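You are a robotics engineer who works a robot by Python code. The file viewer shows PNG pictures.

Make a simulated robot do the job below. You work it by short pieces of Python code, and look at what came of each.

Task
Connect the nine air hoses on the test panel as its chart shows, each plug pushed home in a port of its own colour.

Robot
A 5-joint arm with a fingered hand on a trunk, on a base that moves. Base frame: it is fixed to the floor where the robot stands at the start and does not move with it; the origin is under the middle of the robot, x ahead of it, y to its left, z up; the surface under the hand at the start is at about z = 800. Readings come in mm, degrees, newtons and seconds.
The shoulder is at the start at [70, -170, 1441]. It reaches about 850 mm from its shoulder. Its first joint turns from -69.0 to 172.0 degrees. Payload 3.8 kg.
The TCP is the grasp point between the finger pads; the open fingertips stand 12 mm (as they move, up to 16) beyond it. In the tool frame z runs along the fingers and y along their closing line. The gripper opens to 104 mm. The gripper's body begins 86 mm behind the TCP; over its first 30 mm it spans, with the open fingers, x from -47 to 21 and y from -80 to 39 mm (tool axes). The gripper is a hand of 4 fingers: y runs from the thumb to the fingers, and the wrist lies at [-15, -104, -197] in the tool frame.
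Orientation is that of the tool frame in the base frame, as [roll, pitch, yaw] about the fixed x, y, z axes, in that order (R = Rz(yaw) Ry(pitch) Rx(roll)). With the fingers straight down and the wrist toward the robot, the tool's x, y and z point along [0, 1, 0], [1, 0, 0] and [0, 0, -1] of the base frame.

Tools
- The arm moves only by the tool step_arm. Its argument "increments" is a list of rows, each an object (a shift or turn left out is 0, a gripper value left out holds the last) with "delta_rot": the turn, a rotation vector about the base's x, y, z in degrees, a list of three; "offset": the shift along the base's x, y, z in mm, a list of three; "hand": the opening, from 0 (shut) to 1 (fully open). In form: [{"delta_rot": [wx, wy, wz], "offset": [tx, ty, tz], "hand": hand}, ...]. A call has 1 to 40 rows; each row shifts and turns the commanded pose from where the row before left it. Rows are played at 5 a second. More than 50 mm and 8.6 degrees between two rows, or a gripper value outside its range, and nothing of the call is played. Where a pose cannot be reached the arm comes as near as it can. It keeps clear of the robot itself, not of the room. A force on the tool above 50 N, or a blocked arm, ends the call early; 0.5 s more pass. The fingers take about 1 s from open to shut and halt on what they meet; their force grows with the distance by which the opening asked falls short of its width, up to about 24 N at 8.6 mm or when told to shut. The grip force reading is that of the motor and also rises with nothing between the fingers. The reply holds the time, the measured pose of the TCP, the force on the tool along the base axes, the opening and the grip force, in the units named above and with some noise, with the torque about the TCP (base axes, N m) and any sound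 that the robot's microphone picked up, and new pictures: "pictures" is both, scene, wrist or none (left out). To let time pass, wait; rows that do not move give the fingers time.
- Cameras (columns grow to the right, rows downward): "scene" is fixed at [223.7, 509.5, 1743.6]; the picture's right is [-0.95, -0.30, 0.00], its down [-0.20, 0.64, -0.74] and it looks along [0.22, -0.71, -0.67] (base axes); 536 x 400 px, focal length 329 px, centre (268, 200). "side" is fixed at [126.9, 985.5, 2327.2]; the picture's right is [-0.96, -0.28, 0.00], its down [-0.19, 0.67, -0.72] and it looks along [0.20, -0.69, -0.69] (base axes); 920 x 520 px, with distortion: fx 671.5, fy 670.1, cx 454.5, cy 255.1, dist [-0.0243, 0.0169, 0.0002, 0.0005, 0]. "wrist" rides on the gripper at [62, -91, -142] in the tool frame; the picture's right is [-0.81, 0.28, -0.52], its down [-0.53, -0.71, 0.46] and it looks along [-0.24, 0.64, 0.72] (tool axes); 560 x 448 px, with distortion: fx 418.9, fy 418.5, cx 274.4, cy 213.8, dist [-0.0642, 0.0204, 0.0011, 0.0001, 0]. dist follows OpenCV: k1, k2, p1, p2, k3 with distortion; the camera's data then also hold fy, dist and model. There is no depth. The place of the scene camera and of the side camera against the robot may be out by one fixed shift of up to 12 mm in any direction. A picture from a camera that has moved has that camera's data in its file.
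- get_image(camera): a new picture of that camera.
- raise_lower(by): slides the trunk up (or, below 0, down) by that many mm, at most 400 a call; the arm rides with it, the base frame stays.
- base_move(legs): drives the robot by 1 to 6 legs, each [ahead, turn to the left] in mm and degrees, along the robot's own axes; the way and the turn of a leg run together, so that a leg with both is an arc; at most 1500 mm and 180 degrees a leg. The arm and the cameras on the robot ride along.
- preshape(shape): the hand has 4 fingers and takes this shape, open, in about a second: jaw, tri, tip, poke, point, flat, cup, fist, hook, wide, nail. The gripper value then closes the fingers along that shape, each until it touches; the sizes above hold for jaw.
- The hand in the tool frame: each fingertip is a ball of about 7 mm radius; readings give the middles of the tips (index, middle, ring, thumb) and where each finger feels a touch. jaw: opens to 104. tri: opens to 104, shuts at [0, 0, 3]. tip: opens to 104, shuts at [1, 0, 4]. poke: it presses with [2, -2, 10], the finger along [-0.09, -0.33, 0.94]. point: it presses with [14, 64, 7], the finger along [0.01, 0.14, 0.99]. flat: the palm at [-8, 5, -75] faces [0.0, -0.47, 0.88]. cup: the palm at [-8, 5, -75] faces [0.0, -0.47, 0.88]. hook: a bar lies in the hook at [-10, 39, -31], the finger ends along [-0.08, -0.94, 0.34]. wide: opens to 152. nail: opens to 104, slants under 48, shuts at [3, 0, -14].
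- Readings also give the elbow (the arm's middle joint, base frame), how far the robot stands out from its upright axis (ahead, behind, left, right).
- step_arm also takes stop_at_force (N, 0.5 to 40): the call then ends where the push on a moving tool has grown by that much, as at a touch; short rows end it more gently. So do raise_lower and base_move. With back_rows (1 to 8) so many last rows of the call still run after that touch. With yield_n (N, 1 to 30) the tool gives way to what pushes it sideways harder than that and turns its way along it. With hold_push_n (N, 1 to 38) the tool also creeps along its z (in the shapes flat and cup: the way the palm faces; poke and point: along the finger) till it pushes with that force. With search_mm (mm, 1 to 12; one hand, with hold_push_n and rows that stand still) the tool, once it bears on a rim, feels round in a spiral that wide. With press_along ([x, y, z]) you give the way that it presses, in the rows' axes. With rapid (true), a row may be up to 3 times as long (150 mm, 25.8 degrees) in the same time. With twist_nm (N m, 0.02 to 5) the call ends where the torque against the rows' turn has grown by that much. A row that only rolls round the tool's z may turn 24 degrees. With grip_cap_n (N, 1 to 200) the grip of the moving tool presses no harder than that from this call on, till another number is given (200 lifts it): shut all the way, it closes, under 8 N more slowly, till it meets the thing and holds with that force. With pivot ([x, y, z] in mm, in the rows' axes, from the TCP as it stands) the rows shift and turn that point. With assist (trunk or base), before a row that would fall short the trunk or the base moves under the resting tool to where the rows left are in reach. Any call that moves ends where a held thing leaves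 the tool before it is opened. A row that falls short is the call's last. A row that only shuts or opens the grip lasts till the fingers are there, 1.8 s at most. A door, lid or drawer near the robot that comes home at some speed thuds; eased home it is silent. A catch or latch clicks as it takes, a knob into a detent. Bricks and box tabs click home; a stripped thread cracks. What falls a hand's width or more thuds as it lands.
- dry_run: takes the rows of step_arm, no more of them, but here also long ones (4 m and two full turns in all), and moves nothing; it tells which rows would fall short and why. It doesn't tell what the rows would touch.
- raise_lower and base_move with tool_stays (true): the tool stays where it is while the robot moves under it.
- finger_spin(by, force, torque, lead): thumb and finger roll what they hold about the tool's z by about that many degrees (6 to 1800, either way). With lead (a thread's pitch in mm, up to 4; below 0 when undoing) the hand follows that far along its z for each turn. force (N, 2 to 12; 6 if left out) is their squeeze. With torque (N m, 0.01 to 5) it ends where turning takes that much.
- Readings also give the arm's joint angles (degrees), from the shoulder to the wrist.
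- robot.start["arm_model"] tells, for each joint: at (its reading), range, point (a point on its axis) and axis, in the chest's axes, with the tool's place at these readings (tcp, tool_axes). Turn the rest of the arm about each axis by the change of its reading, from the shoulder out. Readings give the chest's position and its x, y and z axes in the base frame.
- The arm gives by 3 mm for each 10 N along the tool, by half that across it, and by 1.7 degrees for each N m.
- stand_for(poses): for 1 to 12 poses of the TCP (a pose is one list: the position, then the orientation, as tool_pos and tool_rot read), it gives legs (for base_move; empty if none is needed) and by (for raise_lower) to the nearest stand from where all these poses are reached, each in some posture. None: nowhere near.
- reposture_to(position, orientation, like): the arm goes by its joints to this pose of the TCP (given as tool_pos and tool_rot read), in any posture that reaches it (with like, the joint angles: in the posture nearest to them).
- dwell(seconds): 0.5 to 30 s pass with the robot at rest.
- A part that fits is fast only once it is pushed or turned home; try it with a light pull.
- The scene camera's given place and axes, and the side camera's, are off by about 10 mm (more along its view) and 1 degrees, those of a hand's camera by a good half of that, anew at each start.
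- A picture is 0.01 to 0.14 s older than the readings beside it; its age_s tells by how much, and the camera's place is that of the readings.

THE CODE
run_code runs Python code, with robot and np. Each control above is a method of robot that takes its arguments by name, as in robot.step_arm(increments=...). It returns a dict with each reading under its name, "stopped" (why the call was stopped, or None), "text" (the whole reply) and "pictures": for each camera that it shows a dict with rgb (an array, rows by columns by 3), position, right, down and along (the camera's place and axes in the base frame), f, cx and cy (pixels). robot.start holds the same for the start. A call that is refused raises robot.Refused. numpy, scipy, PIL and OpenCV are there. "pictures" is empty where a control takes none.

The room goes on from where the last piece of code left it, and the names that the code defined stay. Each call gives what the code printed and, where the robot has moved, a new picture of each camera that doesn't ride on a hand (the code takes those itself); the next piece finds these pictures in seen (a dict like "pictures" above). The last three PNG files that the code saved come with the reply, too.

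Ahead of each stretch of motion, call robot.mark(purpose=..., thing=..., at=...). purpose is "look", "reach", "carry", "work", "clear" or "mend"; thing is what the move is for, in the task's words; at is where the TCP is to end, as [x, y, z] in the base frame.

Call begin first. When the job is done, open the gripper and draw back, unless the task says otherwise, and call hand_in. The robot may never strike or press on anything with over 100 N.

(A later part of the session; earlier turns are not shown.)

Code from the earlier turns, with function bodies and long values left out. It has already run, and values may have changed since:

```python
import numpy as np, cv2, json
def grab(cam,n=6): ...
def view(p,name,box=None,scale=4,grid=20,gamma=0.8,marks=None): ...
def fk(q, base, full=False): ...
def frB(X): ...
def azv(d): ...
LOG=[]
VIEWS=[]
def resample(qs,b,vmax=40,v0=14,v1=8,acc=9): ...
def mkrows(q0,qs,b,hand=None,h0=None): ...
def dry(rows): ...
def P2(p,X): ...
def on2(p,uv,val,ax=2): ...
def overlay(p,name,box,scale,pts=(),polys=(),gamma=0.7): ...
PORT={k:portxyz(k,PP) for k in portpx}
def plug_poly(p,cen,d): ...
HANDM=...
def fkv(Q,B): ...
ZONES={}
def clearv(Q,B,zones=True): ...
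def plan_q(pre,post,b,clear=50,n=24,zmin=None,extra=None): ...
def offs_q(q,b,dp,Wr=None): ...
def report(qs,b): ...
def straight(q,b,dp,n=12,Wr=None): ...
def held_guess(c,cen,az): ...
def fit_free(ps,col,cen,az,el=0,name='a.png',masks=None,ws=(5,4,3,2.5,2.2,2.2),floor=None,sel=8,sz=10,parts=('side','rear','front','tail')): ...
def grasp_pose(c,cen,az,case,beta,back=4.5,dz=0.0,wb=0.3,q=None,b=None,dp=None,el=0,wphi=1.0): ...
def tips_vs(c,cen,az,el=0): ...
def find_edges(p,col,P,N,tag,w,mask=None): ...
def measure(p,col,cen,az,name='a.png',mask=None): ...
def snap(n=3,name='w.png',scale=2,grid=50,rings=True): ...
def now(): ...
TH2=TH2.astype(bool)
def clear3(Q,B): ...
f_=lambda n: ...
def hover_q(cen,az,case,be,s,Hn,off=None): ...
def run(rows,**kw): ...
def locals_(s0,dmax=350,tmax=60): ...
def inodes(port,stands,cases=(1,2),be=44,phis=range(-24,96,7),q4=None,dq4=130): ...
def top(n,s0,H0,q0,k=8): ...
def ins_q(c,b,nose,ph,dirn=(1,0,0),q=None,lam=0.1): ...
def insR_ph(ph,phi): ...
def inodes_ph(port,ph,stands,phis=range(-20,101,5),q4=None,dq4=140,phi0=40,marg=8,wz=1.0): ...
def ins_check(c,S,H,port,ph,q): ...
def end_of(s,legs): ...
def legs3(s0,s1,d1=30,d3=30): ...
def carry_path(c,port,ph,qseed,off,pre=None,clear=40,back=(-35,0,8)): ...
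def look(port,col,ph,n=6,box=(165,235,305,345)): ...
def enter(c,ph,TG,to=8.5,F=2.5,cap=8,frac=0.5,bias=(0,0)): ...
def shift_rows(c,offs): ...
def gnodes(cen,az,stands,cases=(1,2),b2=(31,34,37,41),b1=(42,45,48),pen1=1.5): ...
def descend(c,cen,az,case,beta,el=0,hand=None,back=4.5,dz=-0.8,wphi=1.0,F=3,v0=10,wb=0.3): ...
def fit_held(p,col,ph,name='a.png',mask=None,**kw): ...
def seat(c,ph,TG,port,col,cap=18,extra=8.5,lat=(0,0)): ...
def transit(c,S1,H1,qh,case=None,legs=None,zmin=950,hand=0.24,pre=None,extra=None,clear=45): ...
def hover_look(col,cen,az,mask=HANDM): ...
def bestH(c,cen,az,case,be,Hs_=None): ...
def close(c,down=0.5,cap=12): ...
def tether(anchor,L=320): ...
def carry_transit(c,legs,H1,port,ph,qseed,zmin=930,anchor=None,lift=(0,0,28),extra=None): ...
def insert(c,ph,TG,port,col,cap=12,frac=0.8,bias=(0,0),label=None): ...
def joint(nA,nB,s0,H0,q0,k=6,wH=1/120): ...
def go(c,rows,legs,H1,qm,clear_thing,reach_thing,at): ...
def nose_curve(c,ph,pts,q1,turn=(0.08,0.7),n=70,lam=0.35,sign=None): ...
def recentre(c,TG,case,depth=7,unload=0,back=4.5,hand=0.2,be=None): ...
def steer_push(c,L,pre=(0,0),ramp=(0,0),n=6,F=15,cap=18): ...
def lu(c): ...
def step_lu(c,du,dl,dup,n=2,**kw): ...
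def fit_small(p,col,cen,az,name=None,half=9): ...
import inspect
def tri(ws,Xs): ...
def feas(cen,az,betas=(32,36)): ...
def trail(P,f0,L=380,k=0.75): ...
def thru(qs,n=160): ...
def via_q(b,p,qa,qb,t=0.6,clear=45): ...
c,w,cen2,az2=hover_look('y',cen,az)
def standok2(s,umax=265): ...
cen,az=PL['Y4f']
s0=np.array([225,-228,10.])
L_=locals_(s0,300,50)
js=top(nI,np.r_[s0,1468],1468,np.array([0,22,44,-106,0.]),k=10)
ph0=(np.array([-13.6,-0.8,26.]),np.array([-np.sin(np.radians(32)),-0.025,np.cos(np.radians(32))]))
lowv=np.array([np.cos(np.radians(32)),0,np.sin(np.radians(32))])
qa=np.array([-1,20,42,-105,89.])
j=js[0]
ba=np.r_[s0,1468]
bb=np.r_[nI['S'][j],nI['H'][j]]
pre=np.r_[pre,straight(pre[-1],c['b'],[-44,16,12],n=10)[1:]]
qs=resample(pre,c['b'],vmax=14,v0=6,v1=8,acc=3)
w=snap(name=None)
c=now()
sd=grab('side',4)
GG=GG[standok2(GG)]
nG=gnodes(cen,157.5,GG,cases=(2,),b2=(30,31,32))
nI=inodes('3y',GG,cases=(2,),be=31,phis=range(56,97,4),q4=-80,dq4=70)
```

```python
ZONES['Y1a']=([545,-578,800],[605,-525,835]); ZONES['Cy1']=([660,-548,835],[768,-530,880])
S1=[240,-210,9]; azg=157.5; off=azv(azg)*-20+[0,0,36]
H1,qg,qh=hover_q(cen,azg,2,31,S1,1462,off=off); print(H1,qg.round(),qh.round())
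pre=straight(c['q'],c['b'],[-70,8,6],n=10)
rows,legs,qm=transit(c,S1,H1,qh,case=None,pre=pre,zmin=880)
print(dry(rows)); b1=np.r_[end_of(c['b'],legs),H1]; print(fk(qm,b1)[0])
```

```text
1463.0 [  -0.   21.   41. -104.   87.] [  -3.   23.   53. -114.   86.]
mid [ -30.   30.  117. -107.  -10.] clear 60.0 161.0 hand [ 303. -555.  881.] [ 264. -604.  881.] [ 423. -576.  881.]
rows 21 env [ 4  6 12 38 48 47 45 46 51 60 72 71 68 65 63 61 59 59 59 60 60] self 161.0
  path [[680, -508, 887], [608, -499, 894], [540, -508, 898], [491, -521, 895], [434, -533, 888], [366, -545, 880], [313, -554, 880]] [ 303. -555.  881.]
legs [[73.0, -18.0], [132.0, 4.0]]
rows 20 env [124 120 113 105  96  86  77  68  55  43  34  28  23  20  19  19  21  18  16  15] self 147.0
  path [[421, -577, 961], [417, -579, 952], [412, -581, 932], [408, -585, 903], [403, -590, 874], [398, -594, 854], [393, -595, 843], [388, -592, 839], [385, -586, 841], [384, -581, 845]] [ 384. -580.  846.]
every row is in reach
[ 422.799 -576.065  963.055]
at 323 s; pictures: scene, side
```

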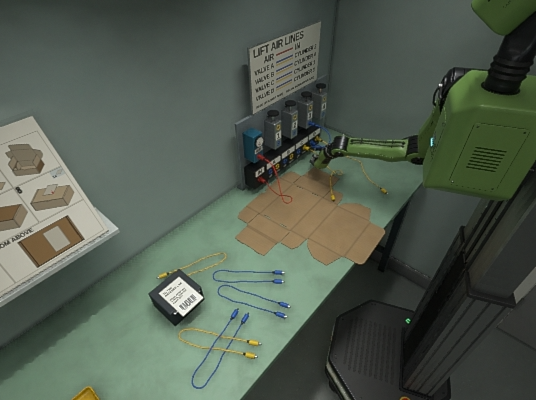

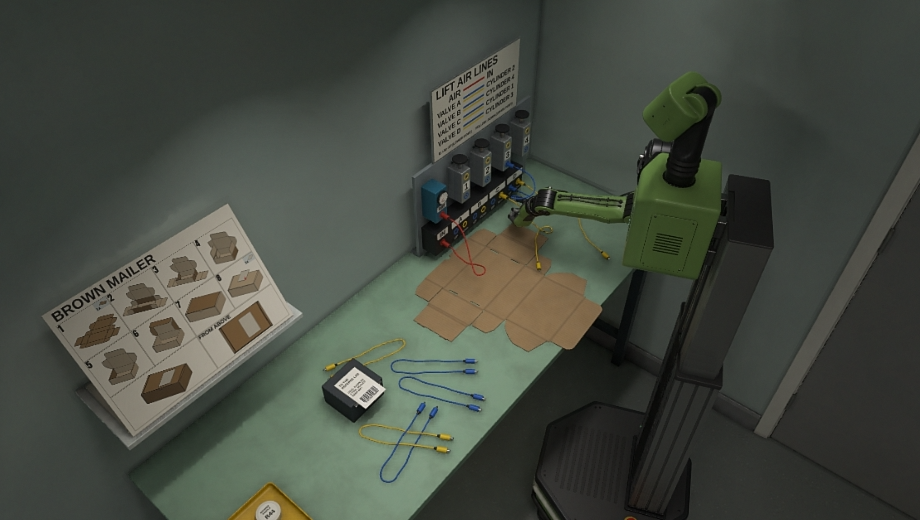

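```python
c,w=go(c,rows,legs,H1,qm,'yellow plug in valve C DOWN','free yellow plug of valve D',cen)
sd=grab('side',4); view(sd,'sd.png',(480,150,600,260),7,grid=10); view(w,'w.png',None,1.5,grid=50)
print(bestH(c,cen,azg,2,31))
for o in (azv(azg)*-20+[0,0,36],azv(azg)*-8+[0,0,32],azv(azg)*0+[0,0,32],azv(azg)*-30+[0,0,30]):
    qg,info=grasp_pose(c,cen,azg,2,31,dz=1.5,q=qg,wb=0.1); print(info,offs_q(qg,c['b'],o).round())
```

```text
t 327.2 stopped: None | p [ 302.3 -555.3  878.9] q [ -30.2   29.7  116.6 -106.8   -9.4] b [  38.2 -243.1   22.8 1380.6] | F [ 0.7  0.7 -1.1] w 27.3 g 0.0 | fk err [-0.   0.7 -1.2] [ 0.  -0.1 -0.1]
    {"joints allow a turn about the tool's z of": [0.0, 0.0]}
t 328.8 stopped: None | p [ 301.9 -554.5  962.9] q [ -30.2   29.7  116.8 -106.9   -9.4] b [  37.2 -242.9   22.8 1461.9] | F [-0.1  0.4  0. ] w 27.3 g 0.1 | fk err [0.3 0.7 0.9] [-0. -0. -0.]
t 331.5 stopped: None | p [ 423.2 -575.9  962.6] q [ -30.3   29.8  117.  -107.    -9.4] b [ 242.5 -209.8    9.  1461.1] | F [ 1.2 -0.2  0.8] w 27.3 g 0.0 | fk err [-1.7  0.3  0.4] [0.  0.2 0.1]
(np.float64(0.39999999999999925), np.float64(1461.1), {'e': 0.0, 'beta': 30.6, 'phi': 0.1, 'yaw': -0.1}, array([  -0.,   21.,   40., -104.,   87.]))
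{'e': 0.0, 'beta': 30.0, 'phi': 0.0, 'yaw': -0.0} [  -3.   23.   52. -114.   85.]
{'e': 0.0, 'beta': 30.0, 'phi': 0.0, 'yaw': -0.0} [  -5.   22.   53. -114.   86.]
{'e': 0.0, 'beta': 30.0, 'phi': 0.0, 'yaw': -0.0} [  -6.   22.   55. -114.   86.]
{'e': 0.0, 'beta': 30.0, 'phi': 0.0, 'yaw': -0.0} [   0.   23.   47. -112.   84.]
at 332 s; pictures: scene, side, sd.png, w.png
```

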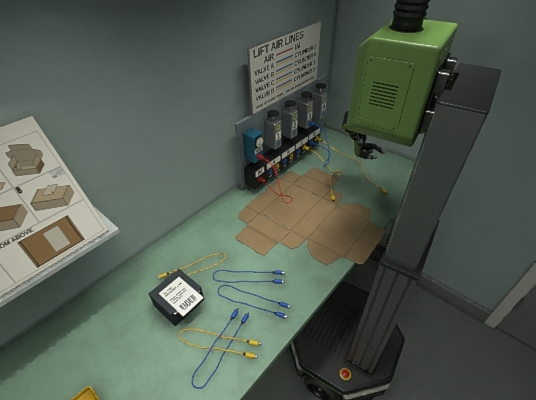

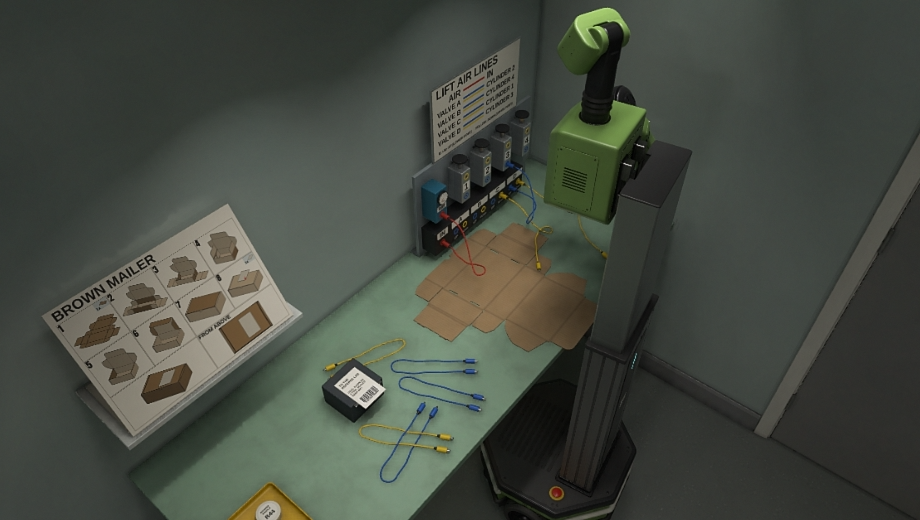

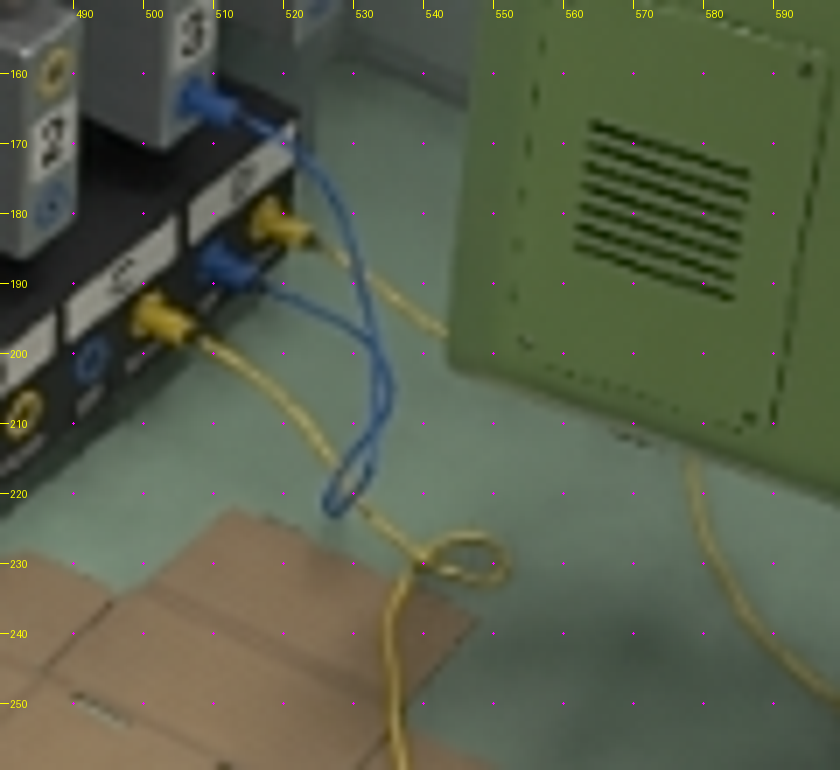

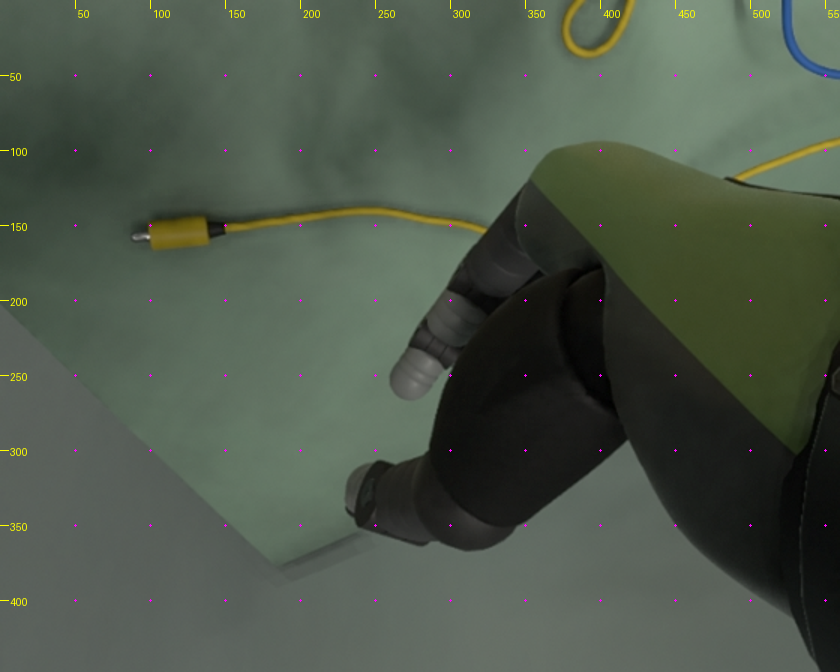

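```python
cen,az=measure(w,'y',cen,az,mask=HANDM); print(cen,az); print(bestH(c,cen,az,2,31))
azg=az+1.5; off=azv(azg)*-30+[0,0,30]
qg,info=grasp_pose(c,cen,azg,2,31,dz=1.5,q=qg,wb=0.1); qh=offs_q(qg,c['b'],off); print(info,qg.round(),qh.round())
qh2=qh+np.array([-6,2,16,2,-10.]); print(fk(qh2,c['b'])[0].round())
qs=resample(plan_q([c['q']],[qh2,qh],c['b'],clear=40),c['b']); report(qs,c['b']); rows=mkrows(c['q'],qs,c['b'],0.23); print(qs[:,3].min(),dry(rows))
```

```text
bench fit [ 355.5 -567.   159.8   -0.4] n 105 rms 0.33 {'front': 0.08, 'tside': 0.22, 'junc': -0.35, 'tend': 0.25, 'tbase': -0.15, 'side': -0.02, 'rear': -0.3}
[ 355.528 -566.996  807.   ] 159.82185131137916
(np.float64(0.5500000000000003), np.float64(1449.1), {'e': 0.0, 'beta': 31.3, 'phi': -0.1, 'yaw': 0.1}, array([  -5.,   21.,   51., -109.,   87.]))
{'e': 0.0, 'beta': 37.1, 'phi': -0.2, 'yaw': 0.3} [  -9.   21.   57. -106.   91.] [  -8.   23.   62. -113.   89.]
[ 418. -581.  858.]
rows 21 env [122 118 115 106  96  81  65  54  45  38  33  28  25  23  21  21  21  21  21  21  21] self 148.0
  path [[424, -577, 961], [418, -577, 943], [396, -574, 886], [391, -579, 859], [392, -584, 846], [395, -585, 842], [395, -581, 842]] [ 392. -580.  841.]
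-112.90272955937246 every row is in reach
at 332 s; pictures: scene, side, a.png
```

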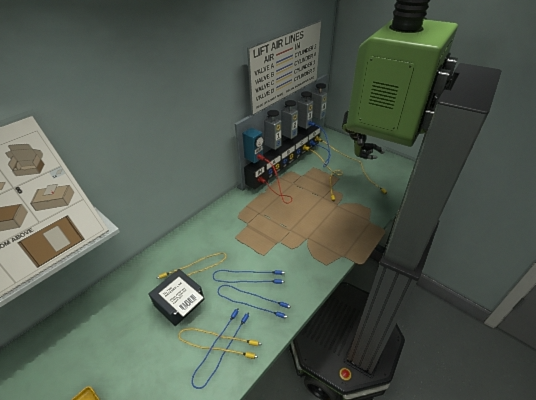

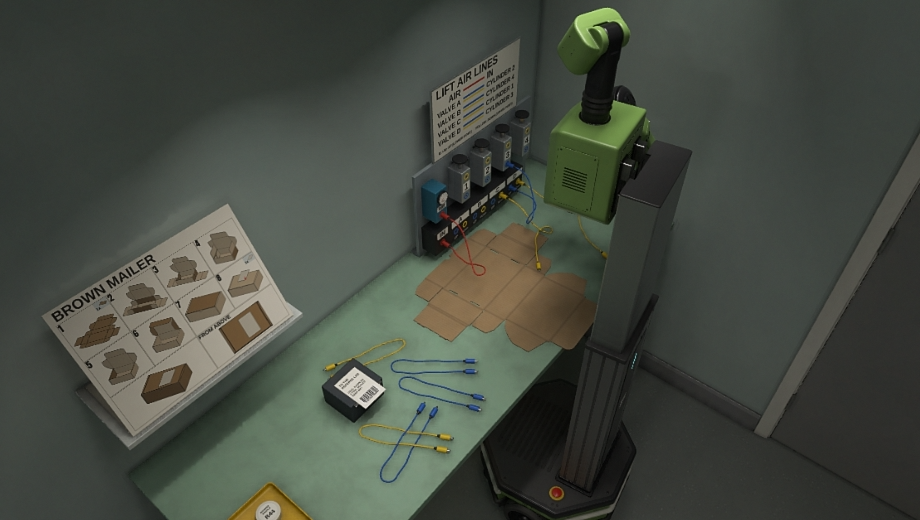

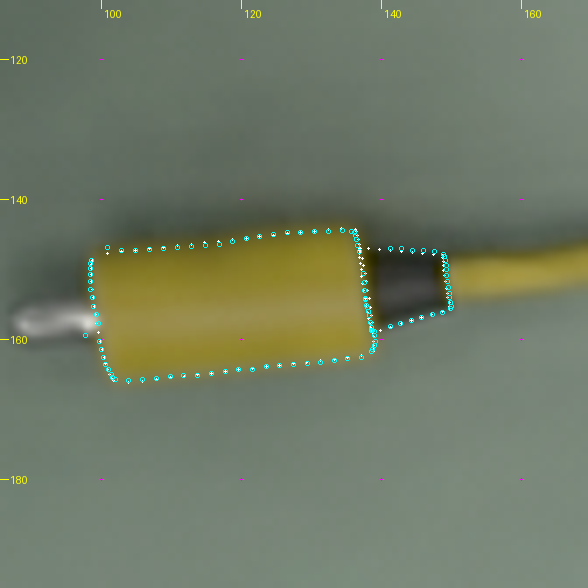

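```python
for a_ in (156.5,157,157.5,158,159):
    qg,info=grasp_pose(c,cen,a_,2,31,dz=-1.0,q=qg,wb=0.3); print(a_,info,qg.round())
azg=157.0; off=azv(azg)*-28+[0,0,30]
qg,info=grasp_pose(c,cen,azg,2,31,dz=1.5,q=qg,wb=0.1); qh=offs_q(qg,c['b'],off); print(info,qg.round(),qh.round())
qh2=qh+np.array([-7,2,20,2,-12.])
qs=resample(plan_q([c['q']],[qh2,qh],c['b'],clear=45),c['b']); report(qs,c['b']); rows=mkrows(c['q'],qs,c['b'],0.23); print(qs[:,3].min())
assert clearv(qs,c['b'])[0].min()>12 and qs[:,3].min()>-114
r=run(rows); c,w,cen2,az2=hover_look('y',cen,az); print(cen2,az2)
```

```text
156.5 {'e': 0.0, 'beta': 29.4, 'phi': 0.2, 'yaw': -0.3} [   1.   21.   37. -103.   87.]
157 {'e': 0.0, 'beta': 29.9, 'phi': 0.1, 'yaw': -0.2} [   0.   21.   39. -104.   87.]
157.5 {'e': 0.0, 'beta': 30.5, 'phi': 0.1, 'yaw': -0.1} [  -1.   21.   41. -104.   87.]
158 {'e': 0.0, 'beta': 31.0, 'phi': 0.0, 'yaw': -0.0} [  -1.   21.   42. -105.   87.]
159 {'e': 0.0, 'beta': 32.0, 'phi': -0.2, 'yaw': 0.3} [  -3.   21.   45. -105.   88.]
{'e': 0.0, 'beta': 28.9, 'phi': 0.0, 'yaw': -0.0} [   1.   21.   38. -104.   86.] [   0.   23.   46. -112.   84.]
rows 21 env [122 119 111 100  86  72  61  52  40  31  24  19  16  14  14  15  17  17  12   7   4] self 147.0
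  path [[424, -577, 961], [420, -581, 939], [418, -592, 887], [413, -599, 851], [409, -601, 836], [405, -595, 835], [395, -585, 840]] [ 390. -582.  841.]
-112.00409273503057
Traceback (most recent call last):
  File "code235", line 7, in <module>
    assert clearv(qs,c['b'])[0].min()>12 and qs[:,3].min()>-114
           ^^^^^^^^^^^^^^^^^^^^^^^^^^^^^^^^^^^^^^^^^^^^^^^^^^^^
AssertionError
at 332 s; pictures: none, as the robot has not moved
```

```python
def tri2(pairs):
    A=np.zeros((3,3)); B=np.zeros(3); L=[]
    for p_,px in pairs:
        Xa=np.array(on2(p_,px,800.)); Xb=np.array(on2(p_,px,860.)); d=(Xa-Xb)/np.linalg.norm(Xa-Xb); M=np.eye(3)-np.outer(d,d); A+=M; B+=M@Xa; L.append((M,Xa))
    X=np.linalg.solve(A,B); return X.round(1),round(float(max(np.linalg.norm(M@(X-a)) for M,a in L)),1)
print('curl',tri2([(w,(393,35)),(sd,(551,231.5))]))
for z_ in (803,815,830): print(z_,on2(w,(393,35),z_).round(),on2(sd,(551,231),z_).round())
for z_ in (830,850,870,890): print('blue',z_,on2(w,(524,10),z_).round(),on2(w,(555,49),z_).round(),on2(sd,(527,222),z_).round(),on2(sd,(535,205),z_).round())
azg=158; off=azv(azg)*-22+[0,0,32]
qg,info=grasp_pose(c,cen,azg,2,31,dz=1.5,q=qg,wb=0.3); qh=offs_q(qg,c['b'],off); print(info,qg.round(),qh.round(),[float(x[0].round()) for x in clear3(qg,c['b'])],[float(x[0].round()) for x in clear3(qh,c['b'])])
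t=np.linspace(0,1,120)[:,None]; Q=c['q']+(qh-c['q'])*t; Q[:,2]=c['q'][2]+(qh[2]-c['q'][2])*t[:,0]**1.5;  Q[:,0]=c['q'][0]+(qh[0]-c['q'][0])*t[:,0]**1.3
qs=resample(Q,c['b']); report(qs,c['b']); print(clear3(qs,c['b'])[0].round())
```

```text
curl (array([ 577.4, -578.2,  781.6]), 4.1)
803 [ 572. -568.  803.] [ 562. -558.  803.]
815 [ 566. -562.  815.] [ 556. -546.  815.]
830 [ 559. -555.  830.] [ 548. -532.  830.]
blue 830 [ 659. -575.  830.] [ 690. -617.  830.] [ 637. -518.  830.] [ 667. -610.  830.]
blue 850 [ 642. -564.  850.] [ 671. -603.  850.] [ 624. -499.  850.] [ 655. -589.  850.]
blue 870 [ 624. -553.  870.] [ 651. -588.  870.] [ 612. -479.  870.] [ 642. -569.  870.]
blue 890 [ 607. -541.  890.] [ 631. -573.  890.] [ 600. -459.  890.] [ 630. -548.  890.]
{'e': 0.0, 'beta': 30.6, 'phi': 0.1, 'yaw': -0.1} [  -2.   21.   43. -105.   87.] [  -3.   23.   52. -114.   85.] [11.0, -17.0, 86.0, 138.0] [44.0, 11.0, 72.0, 146.0]
rows 20 env [123 120 116 109 102  95  87  80  74  70  66  58  50  43  36  31  26  18  13  11] self 146.0
  path [[425, -574, 961], [425, -570, 953], [425, -567, 938], [425, -568, 921], [424, -570, 903], [420, -573, 886], [415, -576, 870], [406, -578, 856], [394, -579, 847], [386, -579, 844]] [ 384. -579.  843.]
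[140. 138. 134. 127. 120. 113. 105.  97.  89.  81.  74.  67.  61.  55.  50.  47.  45.  44.  44.  44.]
at 332 s; pictures: none, as the robot has not moved
```

```python
ZONES['Y1a']=([563,-578,800],[605,-535,815]); ZONES['D2']=([612,-600,835],[700,-490,880]); ZONES['3b3']=([625,-585,870],[665,-540,930]); ZONES['3b2']=([645,-585,900],[695,-550,980])
qh=qh+np.array([0,0,0,1.5,0]); Q=c['q']+(qh-c['q'])*t; Q[:,2]=c['q'][2]+(qh[2]-c['q'][2])*t[:,0]**1.5;  Q[:,0]=c['q'][0]+(qh[0]-c['q'][0])*t[:,0]**1.3
qs=resample(Q,c['b']); report(qs,c['b'])
r=run(mkrows(c['q'],qs,c['b'],0.23)); c,w,cen2,az2=hover_look('y',cen,az); print(cen2,az2)
```

```text
rows 20 env [110 107 103  98  94  90  87  86  82  73  64  55  47  32  18   8   4   6   7   8] self 146.0
  path [[425, -574, 961], [425, -570, 952], [426, -567, 937], [427, -568, 920], [426, -570, 901], [423, -573, 884], [417, -576, 867], [409, -579, 853], [397, -580, 843], [389, -580, 839]] [ 387. -580.  838.]
t 336.0 stopped: None | p [ 384.3 -578.8  838.8] q [  -3.7   22.6   52.8 -112.    85.6] b [ 240.3 -208.9    9.  1462.2] | F [0.6 0.7 0.4] w 24.1 g 0.0 | fk err [-0.2  0.7  0. ] [0.1 0.  0. ]
    {"joints allow a turn about the tool's z of": [0.0, 0.0]}
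bench fit [ 350.4 -561.6  179.1   -0.8] n 51 rms 0.95 {'side': 1.09, 'front': -0.15, 'rear': -0.42}
[ 350.399 -561.63   807.   ] 179.0561005160052
at 336 s; pictures: scene, side, a.png, w.png
```

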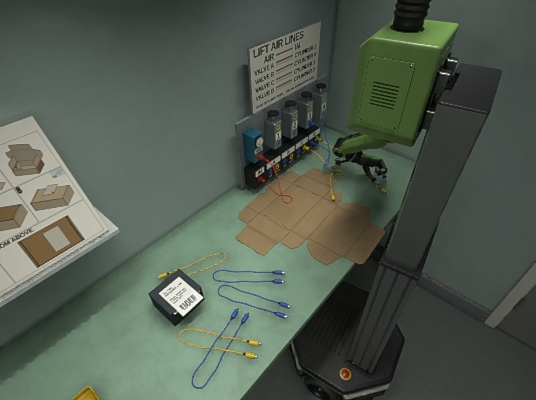

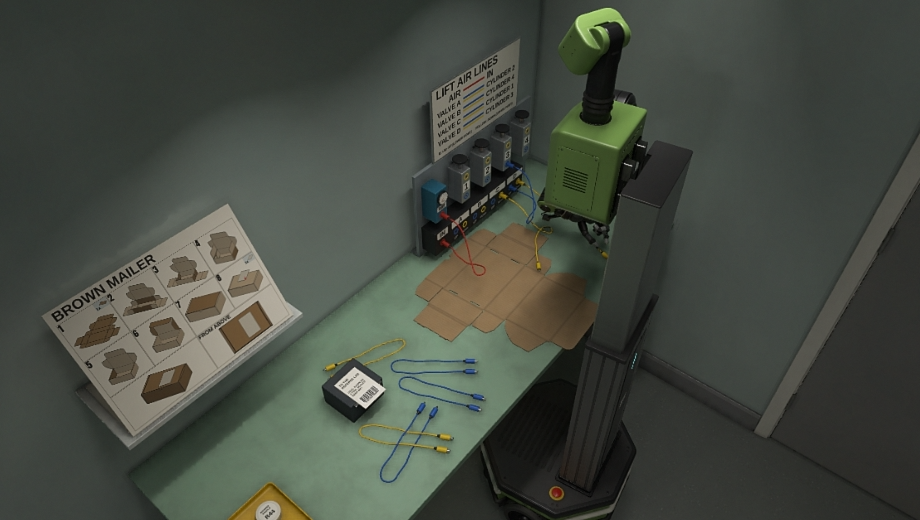

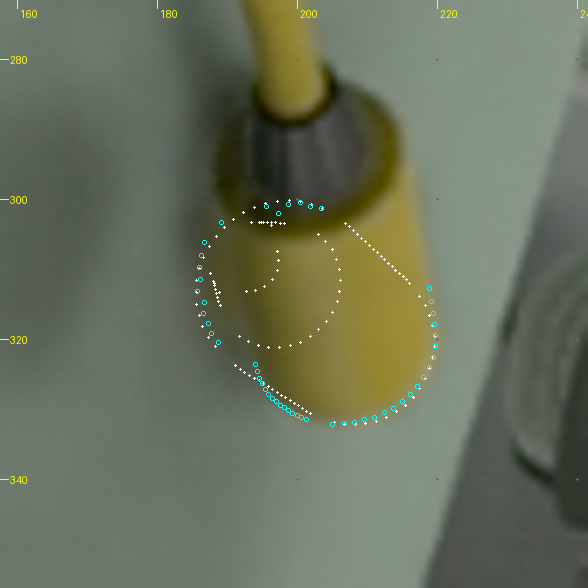

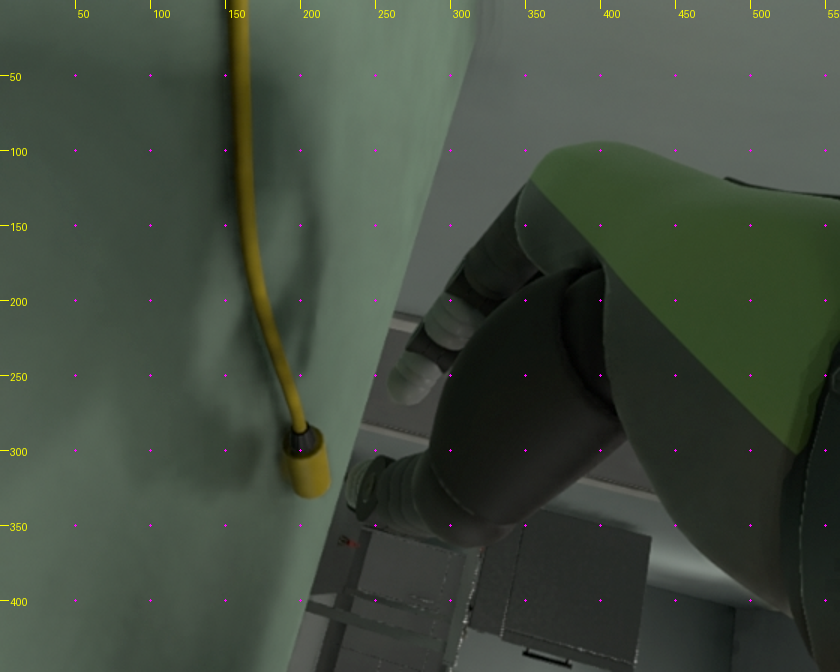

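```python
g=on2(w,(204,309),807.); print(g)
cen2,az2=measure(w,'y',g,159.,mask=HANDM); cen2,az2=measure(w,'y',cen2,az2,mask=HANDM); print(cen2,az2, cen, P2(w,cen), P2(w,cen2))
```

```text
[ 353.951 -565.194  807.   ]
bench fit [ 353.3 -563.4  172.6    0. ] n 58 rms 0.95 {'front': -0.18, 'tside': -0.55, 'tend': -0.09, 'side': 0.73, 'rear': -0.37}
bench fit [ 350.5 -561.7  178.9   -0.7] n 50 rms 0.91 {'side': 1.07, 'front': -0.13, 'rear': -0.42}
[ 350.544 -561.65   807.   ] 178.9428219900248 [ 355.528 -566.996  807.   ] [204.399 305.037] [203.364 316.79 ]
at 336 s; pictures: a.png
```

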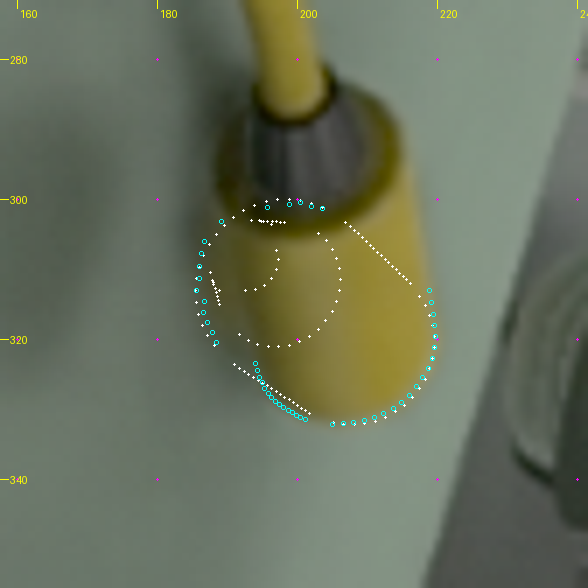

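```python
w0=VIEWS[-2]
overlay(w,'b.png',(165,265,245,345),8,pts=[P2(w,cen)],polys=[plug_poly(w,cen,azv(az))])
cc,aa,ee=fit_free([w0,w],'y',cen,az,masks=[HANDM,HANDM],ws=(3,2.5,2.2,2.2),floor=800.,sel=2)
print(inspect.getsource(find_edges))
```

```text
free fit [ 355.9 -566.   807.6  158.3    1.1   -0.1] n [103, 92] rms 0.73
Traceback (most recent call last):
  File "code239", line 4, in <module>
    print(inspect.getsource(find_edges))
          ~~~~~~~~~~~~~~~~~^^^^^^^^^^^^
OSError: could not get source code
at 336 s; pictures: b.png, a.png
```

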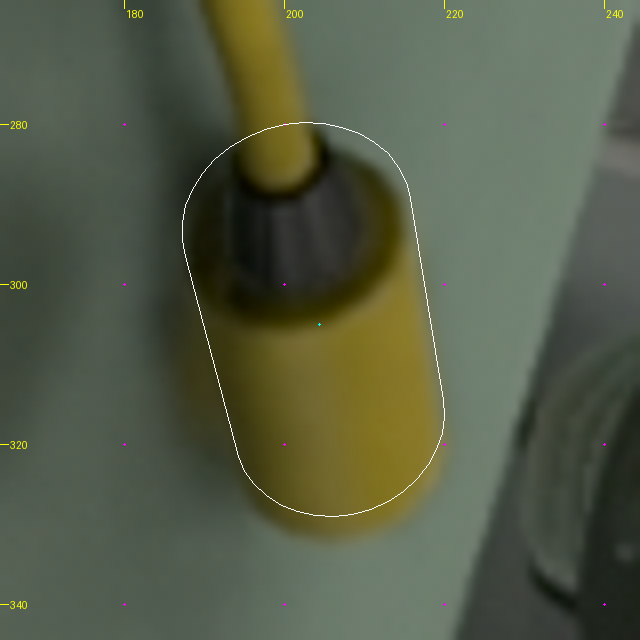

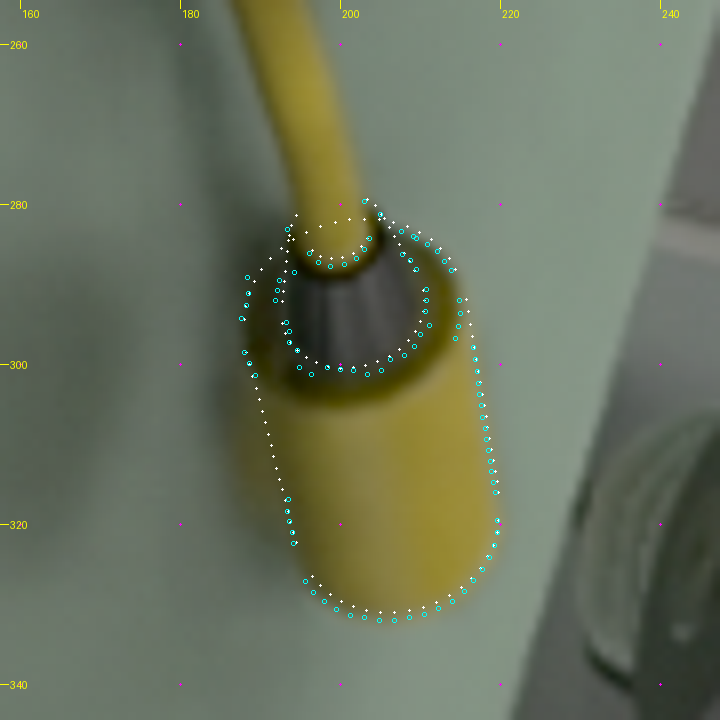

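```python
cen=np.array([355.6,-565.8,807.]); az=158.3
c,w=descend(c,cen,az,2,31,hand=0.22,back=4.0,dz=-1.5,F=4); tips_vs(c,cen,az); view(w,'w.png',(150,150,400,400),3,grid=25)
```

```text
{'e': 0.0, 'beta': 31.7, 'phi': -0.1, 'yaw': 0.2} [9.0, 3.0, 69.0, 137.0]
t 338.3 stopped: None | p [ 363.3 -568.2  808.8] q [  -1.2   20.4   42.2 -104.5   87.7] b [ 240.5 -208.8    9.  1462.2] | F [-0.4 -0.8  2.3] w 23.9 g 0.0 | fk err [-0.6 -0.2  0. ] [ 0.   0.2 -0.1]
    {'touch': [[2.9, 20.4, 11.5], None, None, [2.2, -21.7, 10.9]], "joints allow a turn about the tool's z of": [0.0, 0.0]}
tips against plug: along -5.3 side -0.5 up -0.8
at 338 s; pictures: scene, side, w.png
```

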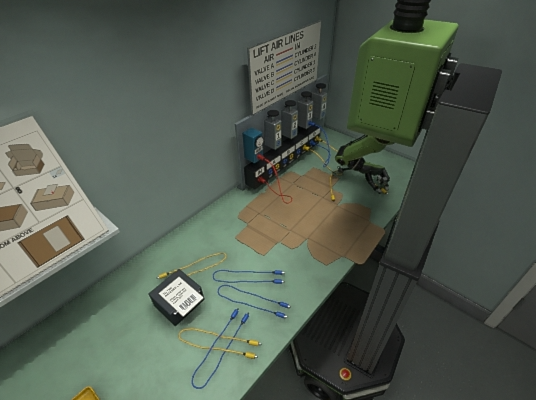

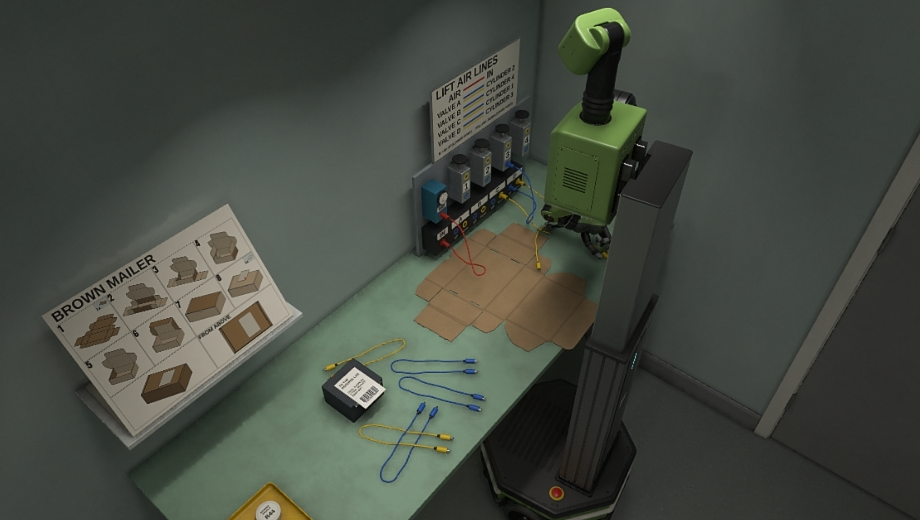

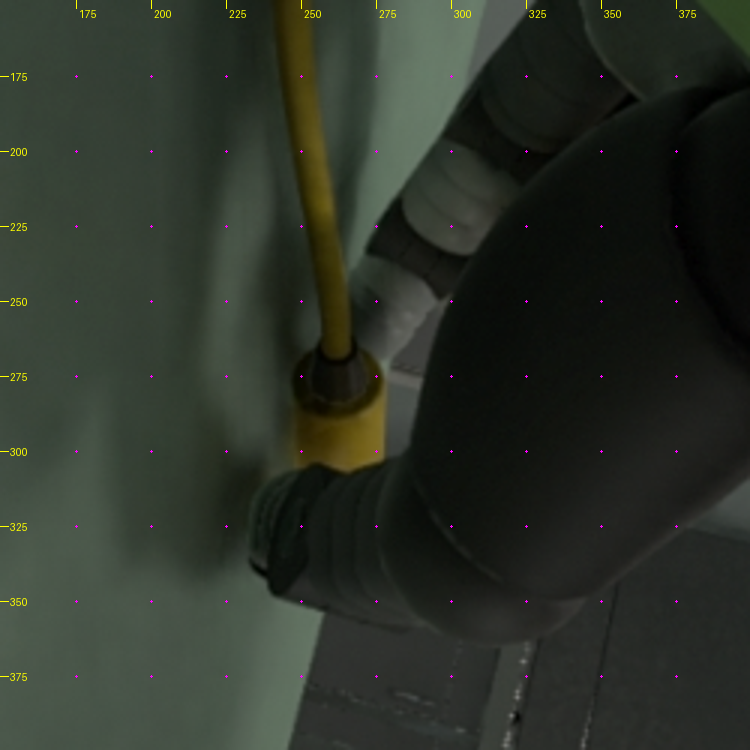

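```python
c,w=close(c,down=1.0,cap=14)
ph=held_guess(c,cen,az); ph=fit_held(w,'y',ph,mask=TH2,name='a.png')
ins_check(c,c['b'],c['b'][3],'3y',ph,[-18,39,117,-62,-109])
b=c['b']; q0,e=ins_q(c,b,PORT['3y'],ph,q=[-18,39,117,-62,-109]); q1,e=ins_q(c,b,PORT['3y']+[-7,0,0],ph,q=q0); q1a,e=ins_q(c,b,PORT['3y']+[-45,-5,0],ph,q=q1,lam=0.3)
pre=straight(c['q'],b,(6,-2,22)); print(pre[-1].round(),q1a.round())
path=np.r_[pre,plan_q([pre[-1],2*pre[-1]-pre[0]],[q1a,q1],b,clear=45,extra=tether(PORT['Dy']-[35,0,0],L=385))]
qs=resample(path,b,vmax=40,v0=6,v1=4,acc=7); report(qs,b); p,R,_=fkv(qs,b)
for i in range(0,len(qs),3): print(qs[i].round(),p[i].round(),'nose',(R[i]@ph[1]).round(1),'low',(R[i]@lowv).round(1),np.linalg.norm(p[i]-PORT['Dy']+[35,0,0]).round())
```

```text
t 339.7 stopped: None | p [ 359.2 -570.9  811.3] q [  -1.4   20.6   42.2 -105.4   87.6] b [ 239.  -208.6    9.  1461.7] | F [-4.9  0.9 26. ] w 6.6 g 14.0 | fk err [ 0.7 -1.3 -0.6] [-0.1 -0.1 -0.1]
    {'mean force': [-0.79, -0.99, 6.63], 'touch': [[6.2, 11.2, 9.7], None, None, [0.6, -5.7, 3.0]], "joints allow a turn about the tool's z of": [0.0, 0.0]}
   tips [3.4, 12.1, 5.2] [0.2, -11.2, 3.0]
held n 23 rms 0.91 dr -0.0 | ahead 6.7 low 1.1 y 2.1 beta -45.5 yaw -1.6 nose [-19.2   1.3  24.8]
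1461.7 [ -15.   35.  121.  -80. -103.] [  -9.   33.  116.  -80. -107.] [  -5.   31.  113.  -80. -109.] e 0.0 0.0 phi 72.0 72.1 dir [ 0. -0.] [ 0. -0.] [-0.  0.] clear [19.0, 47.0, 159.0, 176.0]
[  -4.   22.   51. -112.   87.] [ -18.   37.  123.  -79. -100.]
rows 38 env [-5  1 13 16 16 15 15 16 18 20 23 28 33 39 47 56 66 67 58 53 55 50 48 44 46 50 50 46 45 46 44 42 41 41 34 26 19 15] self 138.0
  path [[359, -570, 815], [367, -577, 835], [383, -584, 843], [421, -584, 875], [492, -578, 950], [580, -584, 1026], [660, -584, 1051], [721, -566, 1065]] [ 731. -562. 1067.]
[  -2.   21.   44. -106.   88.] [ 359. -570.  815.] nose [-0.9  0.4  0.3] low [-0. -0. -1.] 385.0
[  -6.   22.   54. -112.   84.] [ 365. -573.  836.] nose [-0.9  0.3  0.3] low [-0.  0. -1.] 376.0
[ -11.   23.   63. -107.   67.] [ 369. -579.  835.] nose [-1.   0.   0.3] low [-0.   0.3 -1. ] 372.0
[ -15.   24.   72. -103.   50.] [ 378. -583.  840.] nose [-0.9 -0.3  0.3] low [-0.1  0.5 -0.9] 362.0
[ -18.   25.   81. -100.   33.] [ 395. -585.  852.] nose [-0.8 -0.6  0.2] low [-0.3  0.6 -0.8] 344.0
[-20.  26.  91. -99.  15.] [ 421. -584.  875.] nose [-0.6 -0.8  0.1] low [-0.5  0.6 -0.7] 318.0
[ -21.   27.  101. -101.   -3.] [ 459. -580.  914.] nose [-0.3 -1.   0. ] low [-0.7  0.4 -0.6] 285.0
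[ -18.   29.  112. -106.  -23.] [ 510. -578.  971.] nose [ 0.1 -1.  -0. ] low [-0.8  0.2 -0.5] 253.0
[ -15.   32.  118. -108.  -43.] [ 563. -582. 1017.] nose [ 0.4 -0.9 -0.1] low [-0.9 -0.1 -0.5] 232.0
[ -13.   33.  120. -102.  -62.] [ 613. -587. 1039.] nose [ 0.7 -0.7 -0.1] low [-0.8 -0.4 -0.4] 214.0
[-12.  34. 120. -94. -80.] [ 660. -584. 1051.] nose [ 0.9 -0.5 -0. ] low [-0.6 -0.7 -0.4] 203.0
[-12.  34. 119. -85. -97.] [ 703. -573. 1061.] nose [ 1.  -0.2 -0. ] low [-0.4 -0.9 -0.3] 204.0
[ -11.   33.  118.  -80. -105.] [ 727. -563. 1066.] nose [ 1. -0. -0.] low [-0.2 -0.9 -0.3] 210.0
at 340 s; pictures: scene, side, a.png
```

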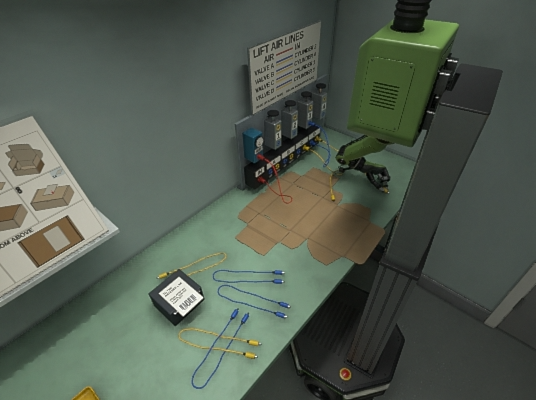

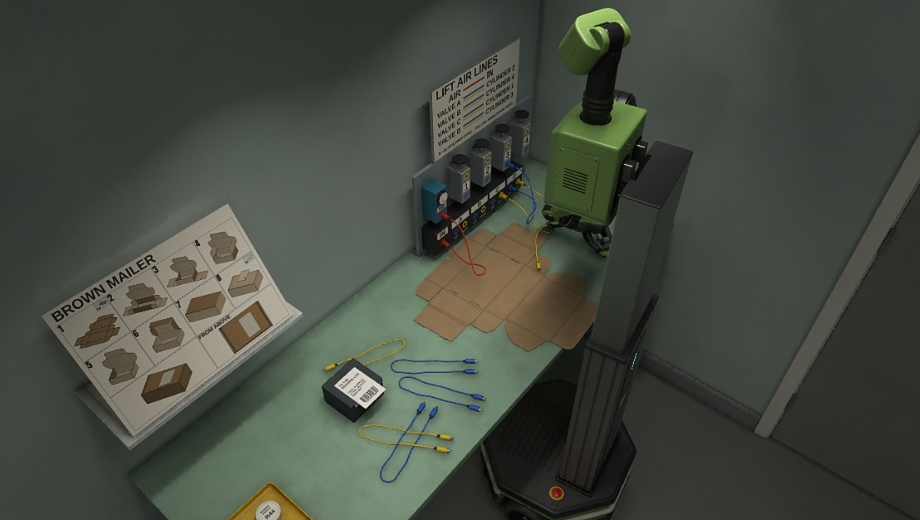

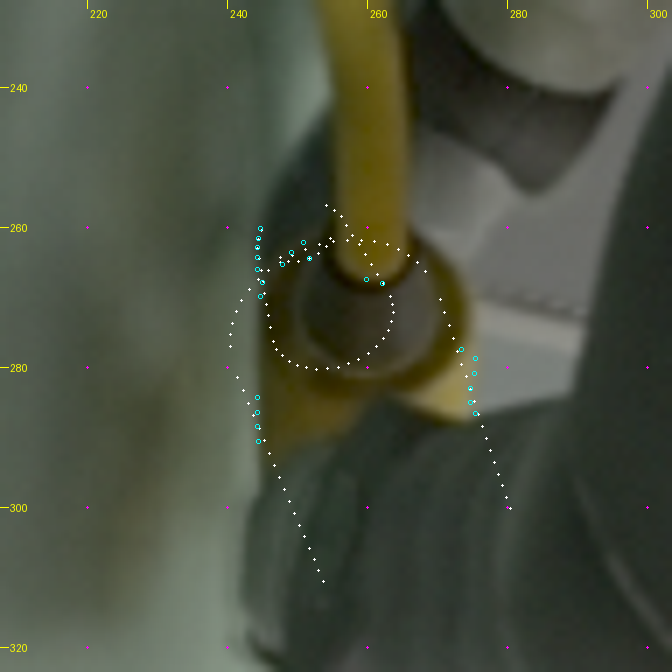

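```python
w=snap(n=4,name=None); c=now()
ph=fit_held(w,'y',ph0,mask=TH2,name='a.png'); ph=fit_held(w,'y',ph,mask=TH2,name='a.png'); view(w,'w.png',(150,150,400,400),3,grid=25); print(LOG[-1]['fingertips'],LOG[-1]['ft_torque'])
```

```text
held n 57 rms 0.75 dr 0.0 | ahead 5.5 low 0.3 y 2.1 beta -30.5 yaw -0.8 nose [-13.1   1.7  27.7]
held n 57 rms 0.75 dr 0.0 | ahead 5.5 low 0.3 y 2.1 beta -30.5 yaw -0.8 nose [-13.1   1.7  27.7]
[[3.4, 12.1, 5.2], [-8.8, -2.9, -49.8], [-24.7, -7.3, -58.7], [0.2, -11.2, 3.0]] [-0.07, 0.4, -0.08]
at 340 s; pictures: a.png, w.png
```

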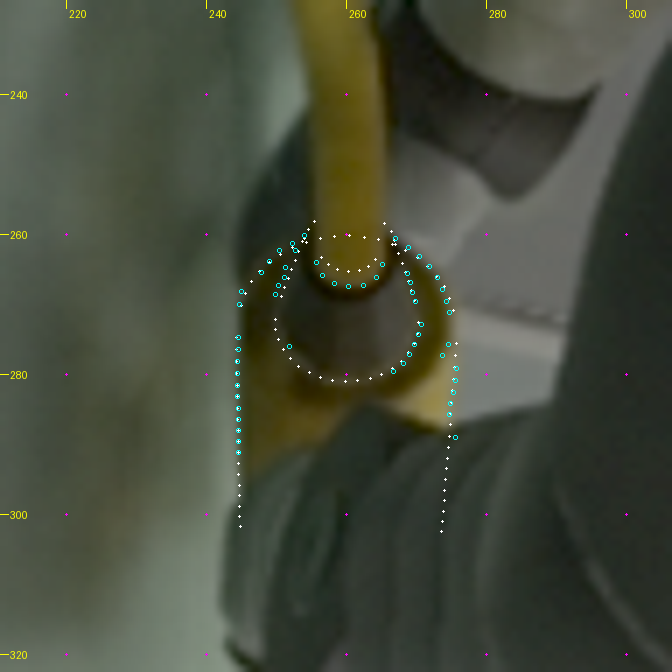

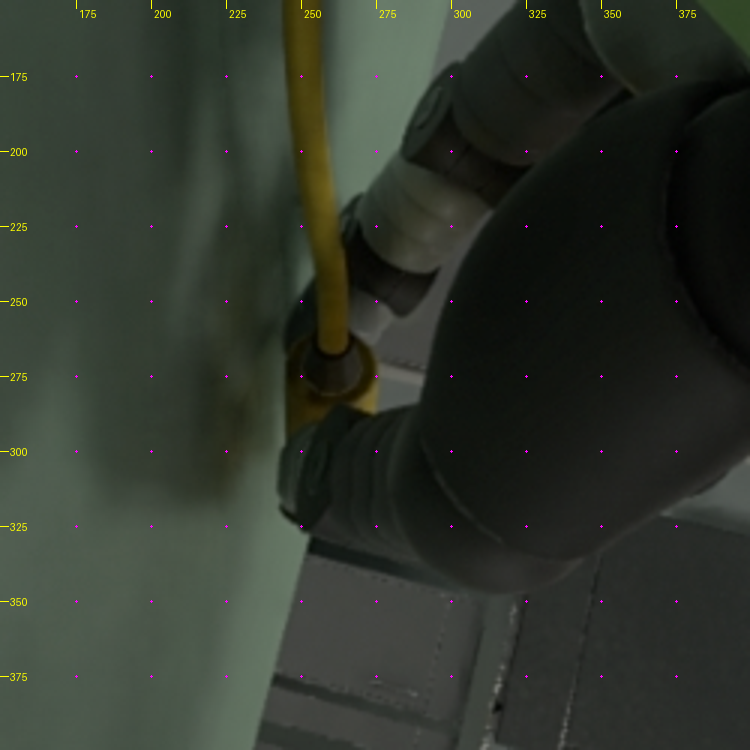

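```python
robot.mark(purpose='carry',thing='yellow plug of valve D to cylinder 3 upper port',at=list(frB(PORT['3y']-[30,0,0])))
pre=straight(c['q'],c['b'],(2,-1,9),n=3); r=run(mkrows(c['q'],pre[1:],c['b'])+[{},{}]); w=snap(n=4,name=None); c=now()
ph=fit_held(w,'y',ph,mask=TH2,name='a.png'); ph=fit_held(w,'y',ph,mask=TH2,name='a.png'); view(w,'w.png',(150,150,400,400),3,grid=25); print(LOG[-1]['fingertips'])
```

```text
t 341.3 stopped: None | p [ 364.6 -571.5  817.2] q [  -2.6   20.8   45.8 -107.1   87.3] b [ 240.  -210.4    9.  1462.1] | F [-0.4 -0.3 -0.6] w 5.9 g 6.4 | fk err [ 0.5 -0.3  0.1] [-0. -0.  0.]
    {'mean force': [-0.06, 0.61, 0.28], 'touch': [[1.0, 5.7, 3.2], None, None, [-0.4, -8.2, 3.5]], "joints allow a turn about the tool's z of": [0.0, 0.0]}
held n 50 rms 0.54 dr 0.0 | ahead 6.1 low -0.6 y 0.8 beta -29.4 yaw -1.7 nose [-13.8  -0.   28. ]
held n 50 rms 0.54 dr 0.0 | ahead 6.1 low -0.6 y 0.8 beta -29.4 yaw -1.7 nose [-13.8  -0.   28. ]
[[0.6, 11.4, 5.5], [-9.0, -2.0, -58.6], [-24.9, -3.1, -66.2], [-0.2, -12.7, 3.2]]
at 341 s; pictures: scene, side, a.png, w.png
```

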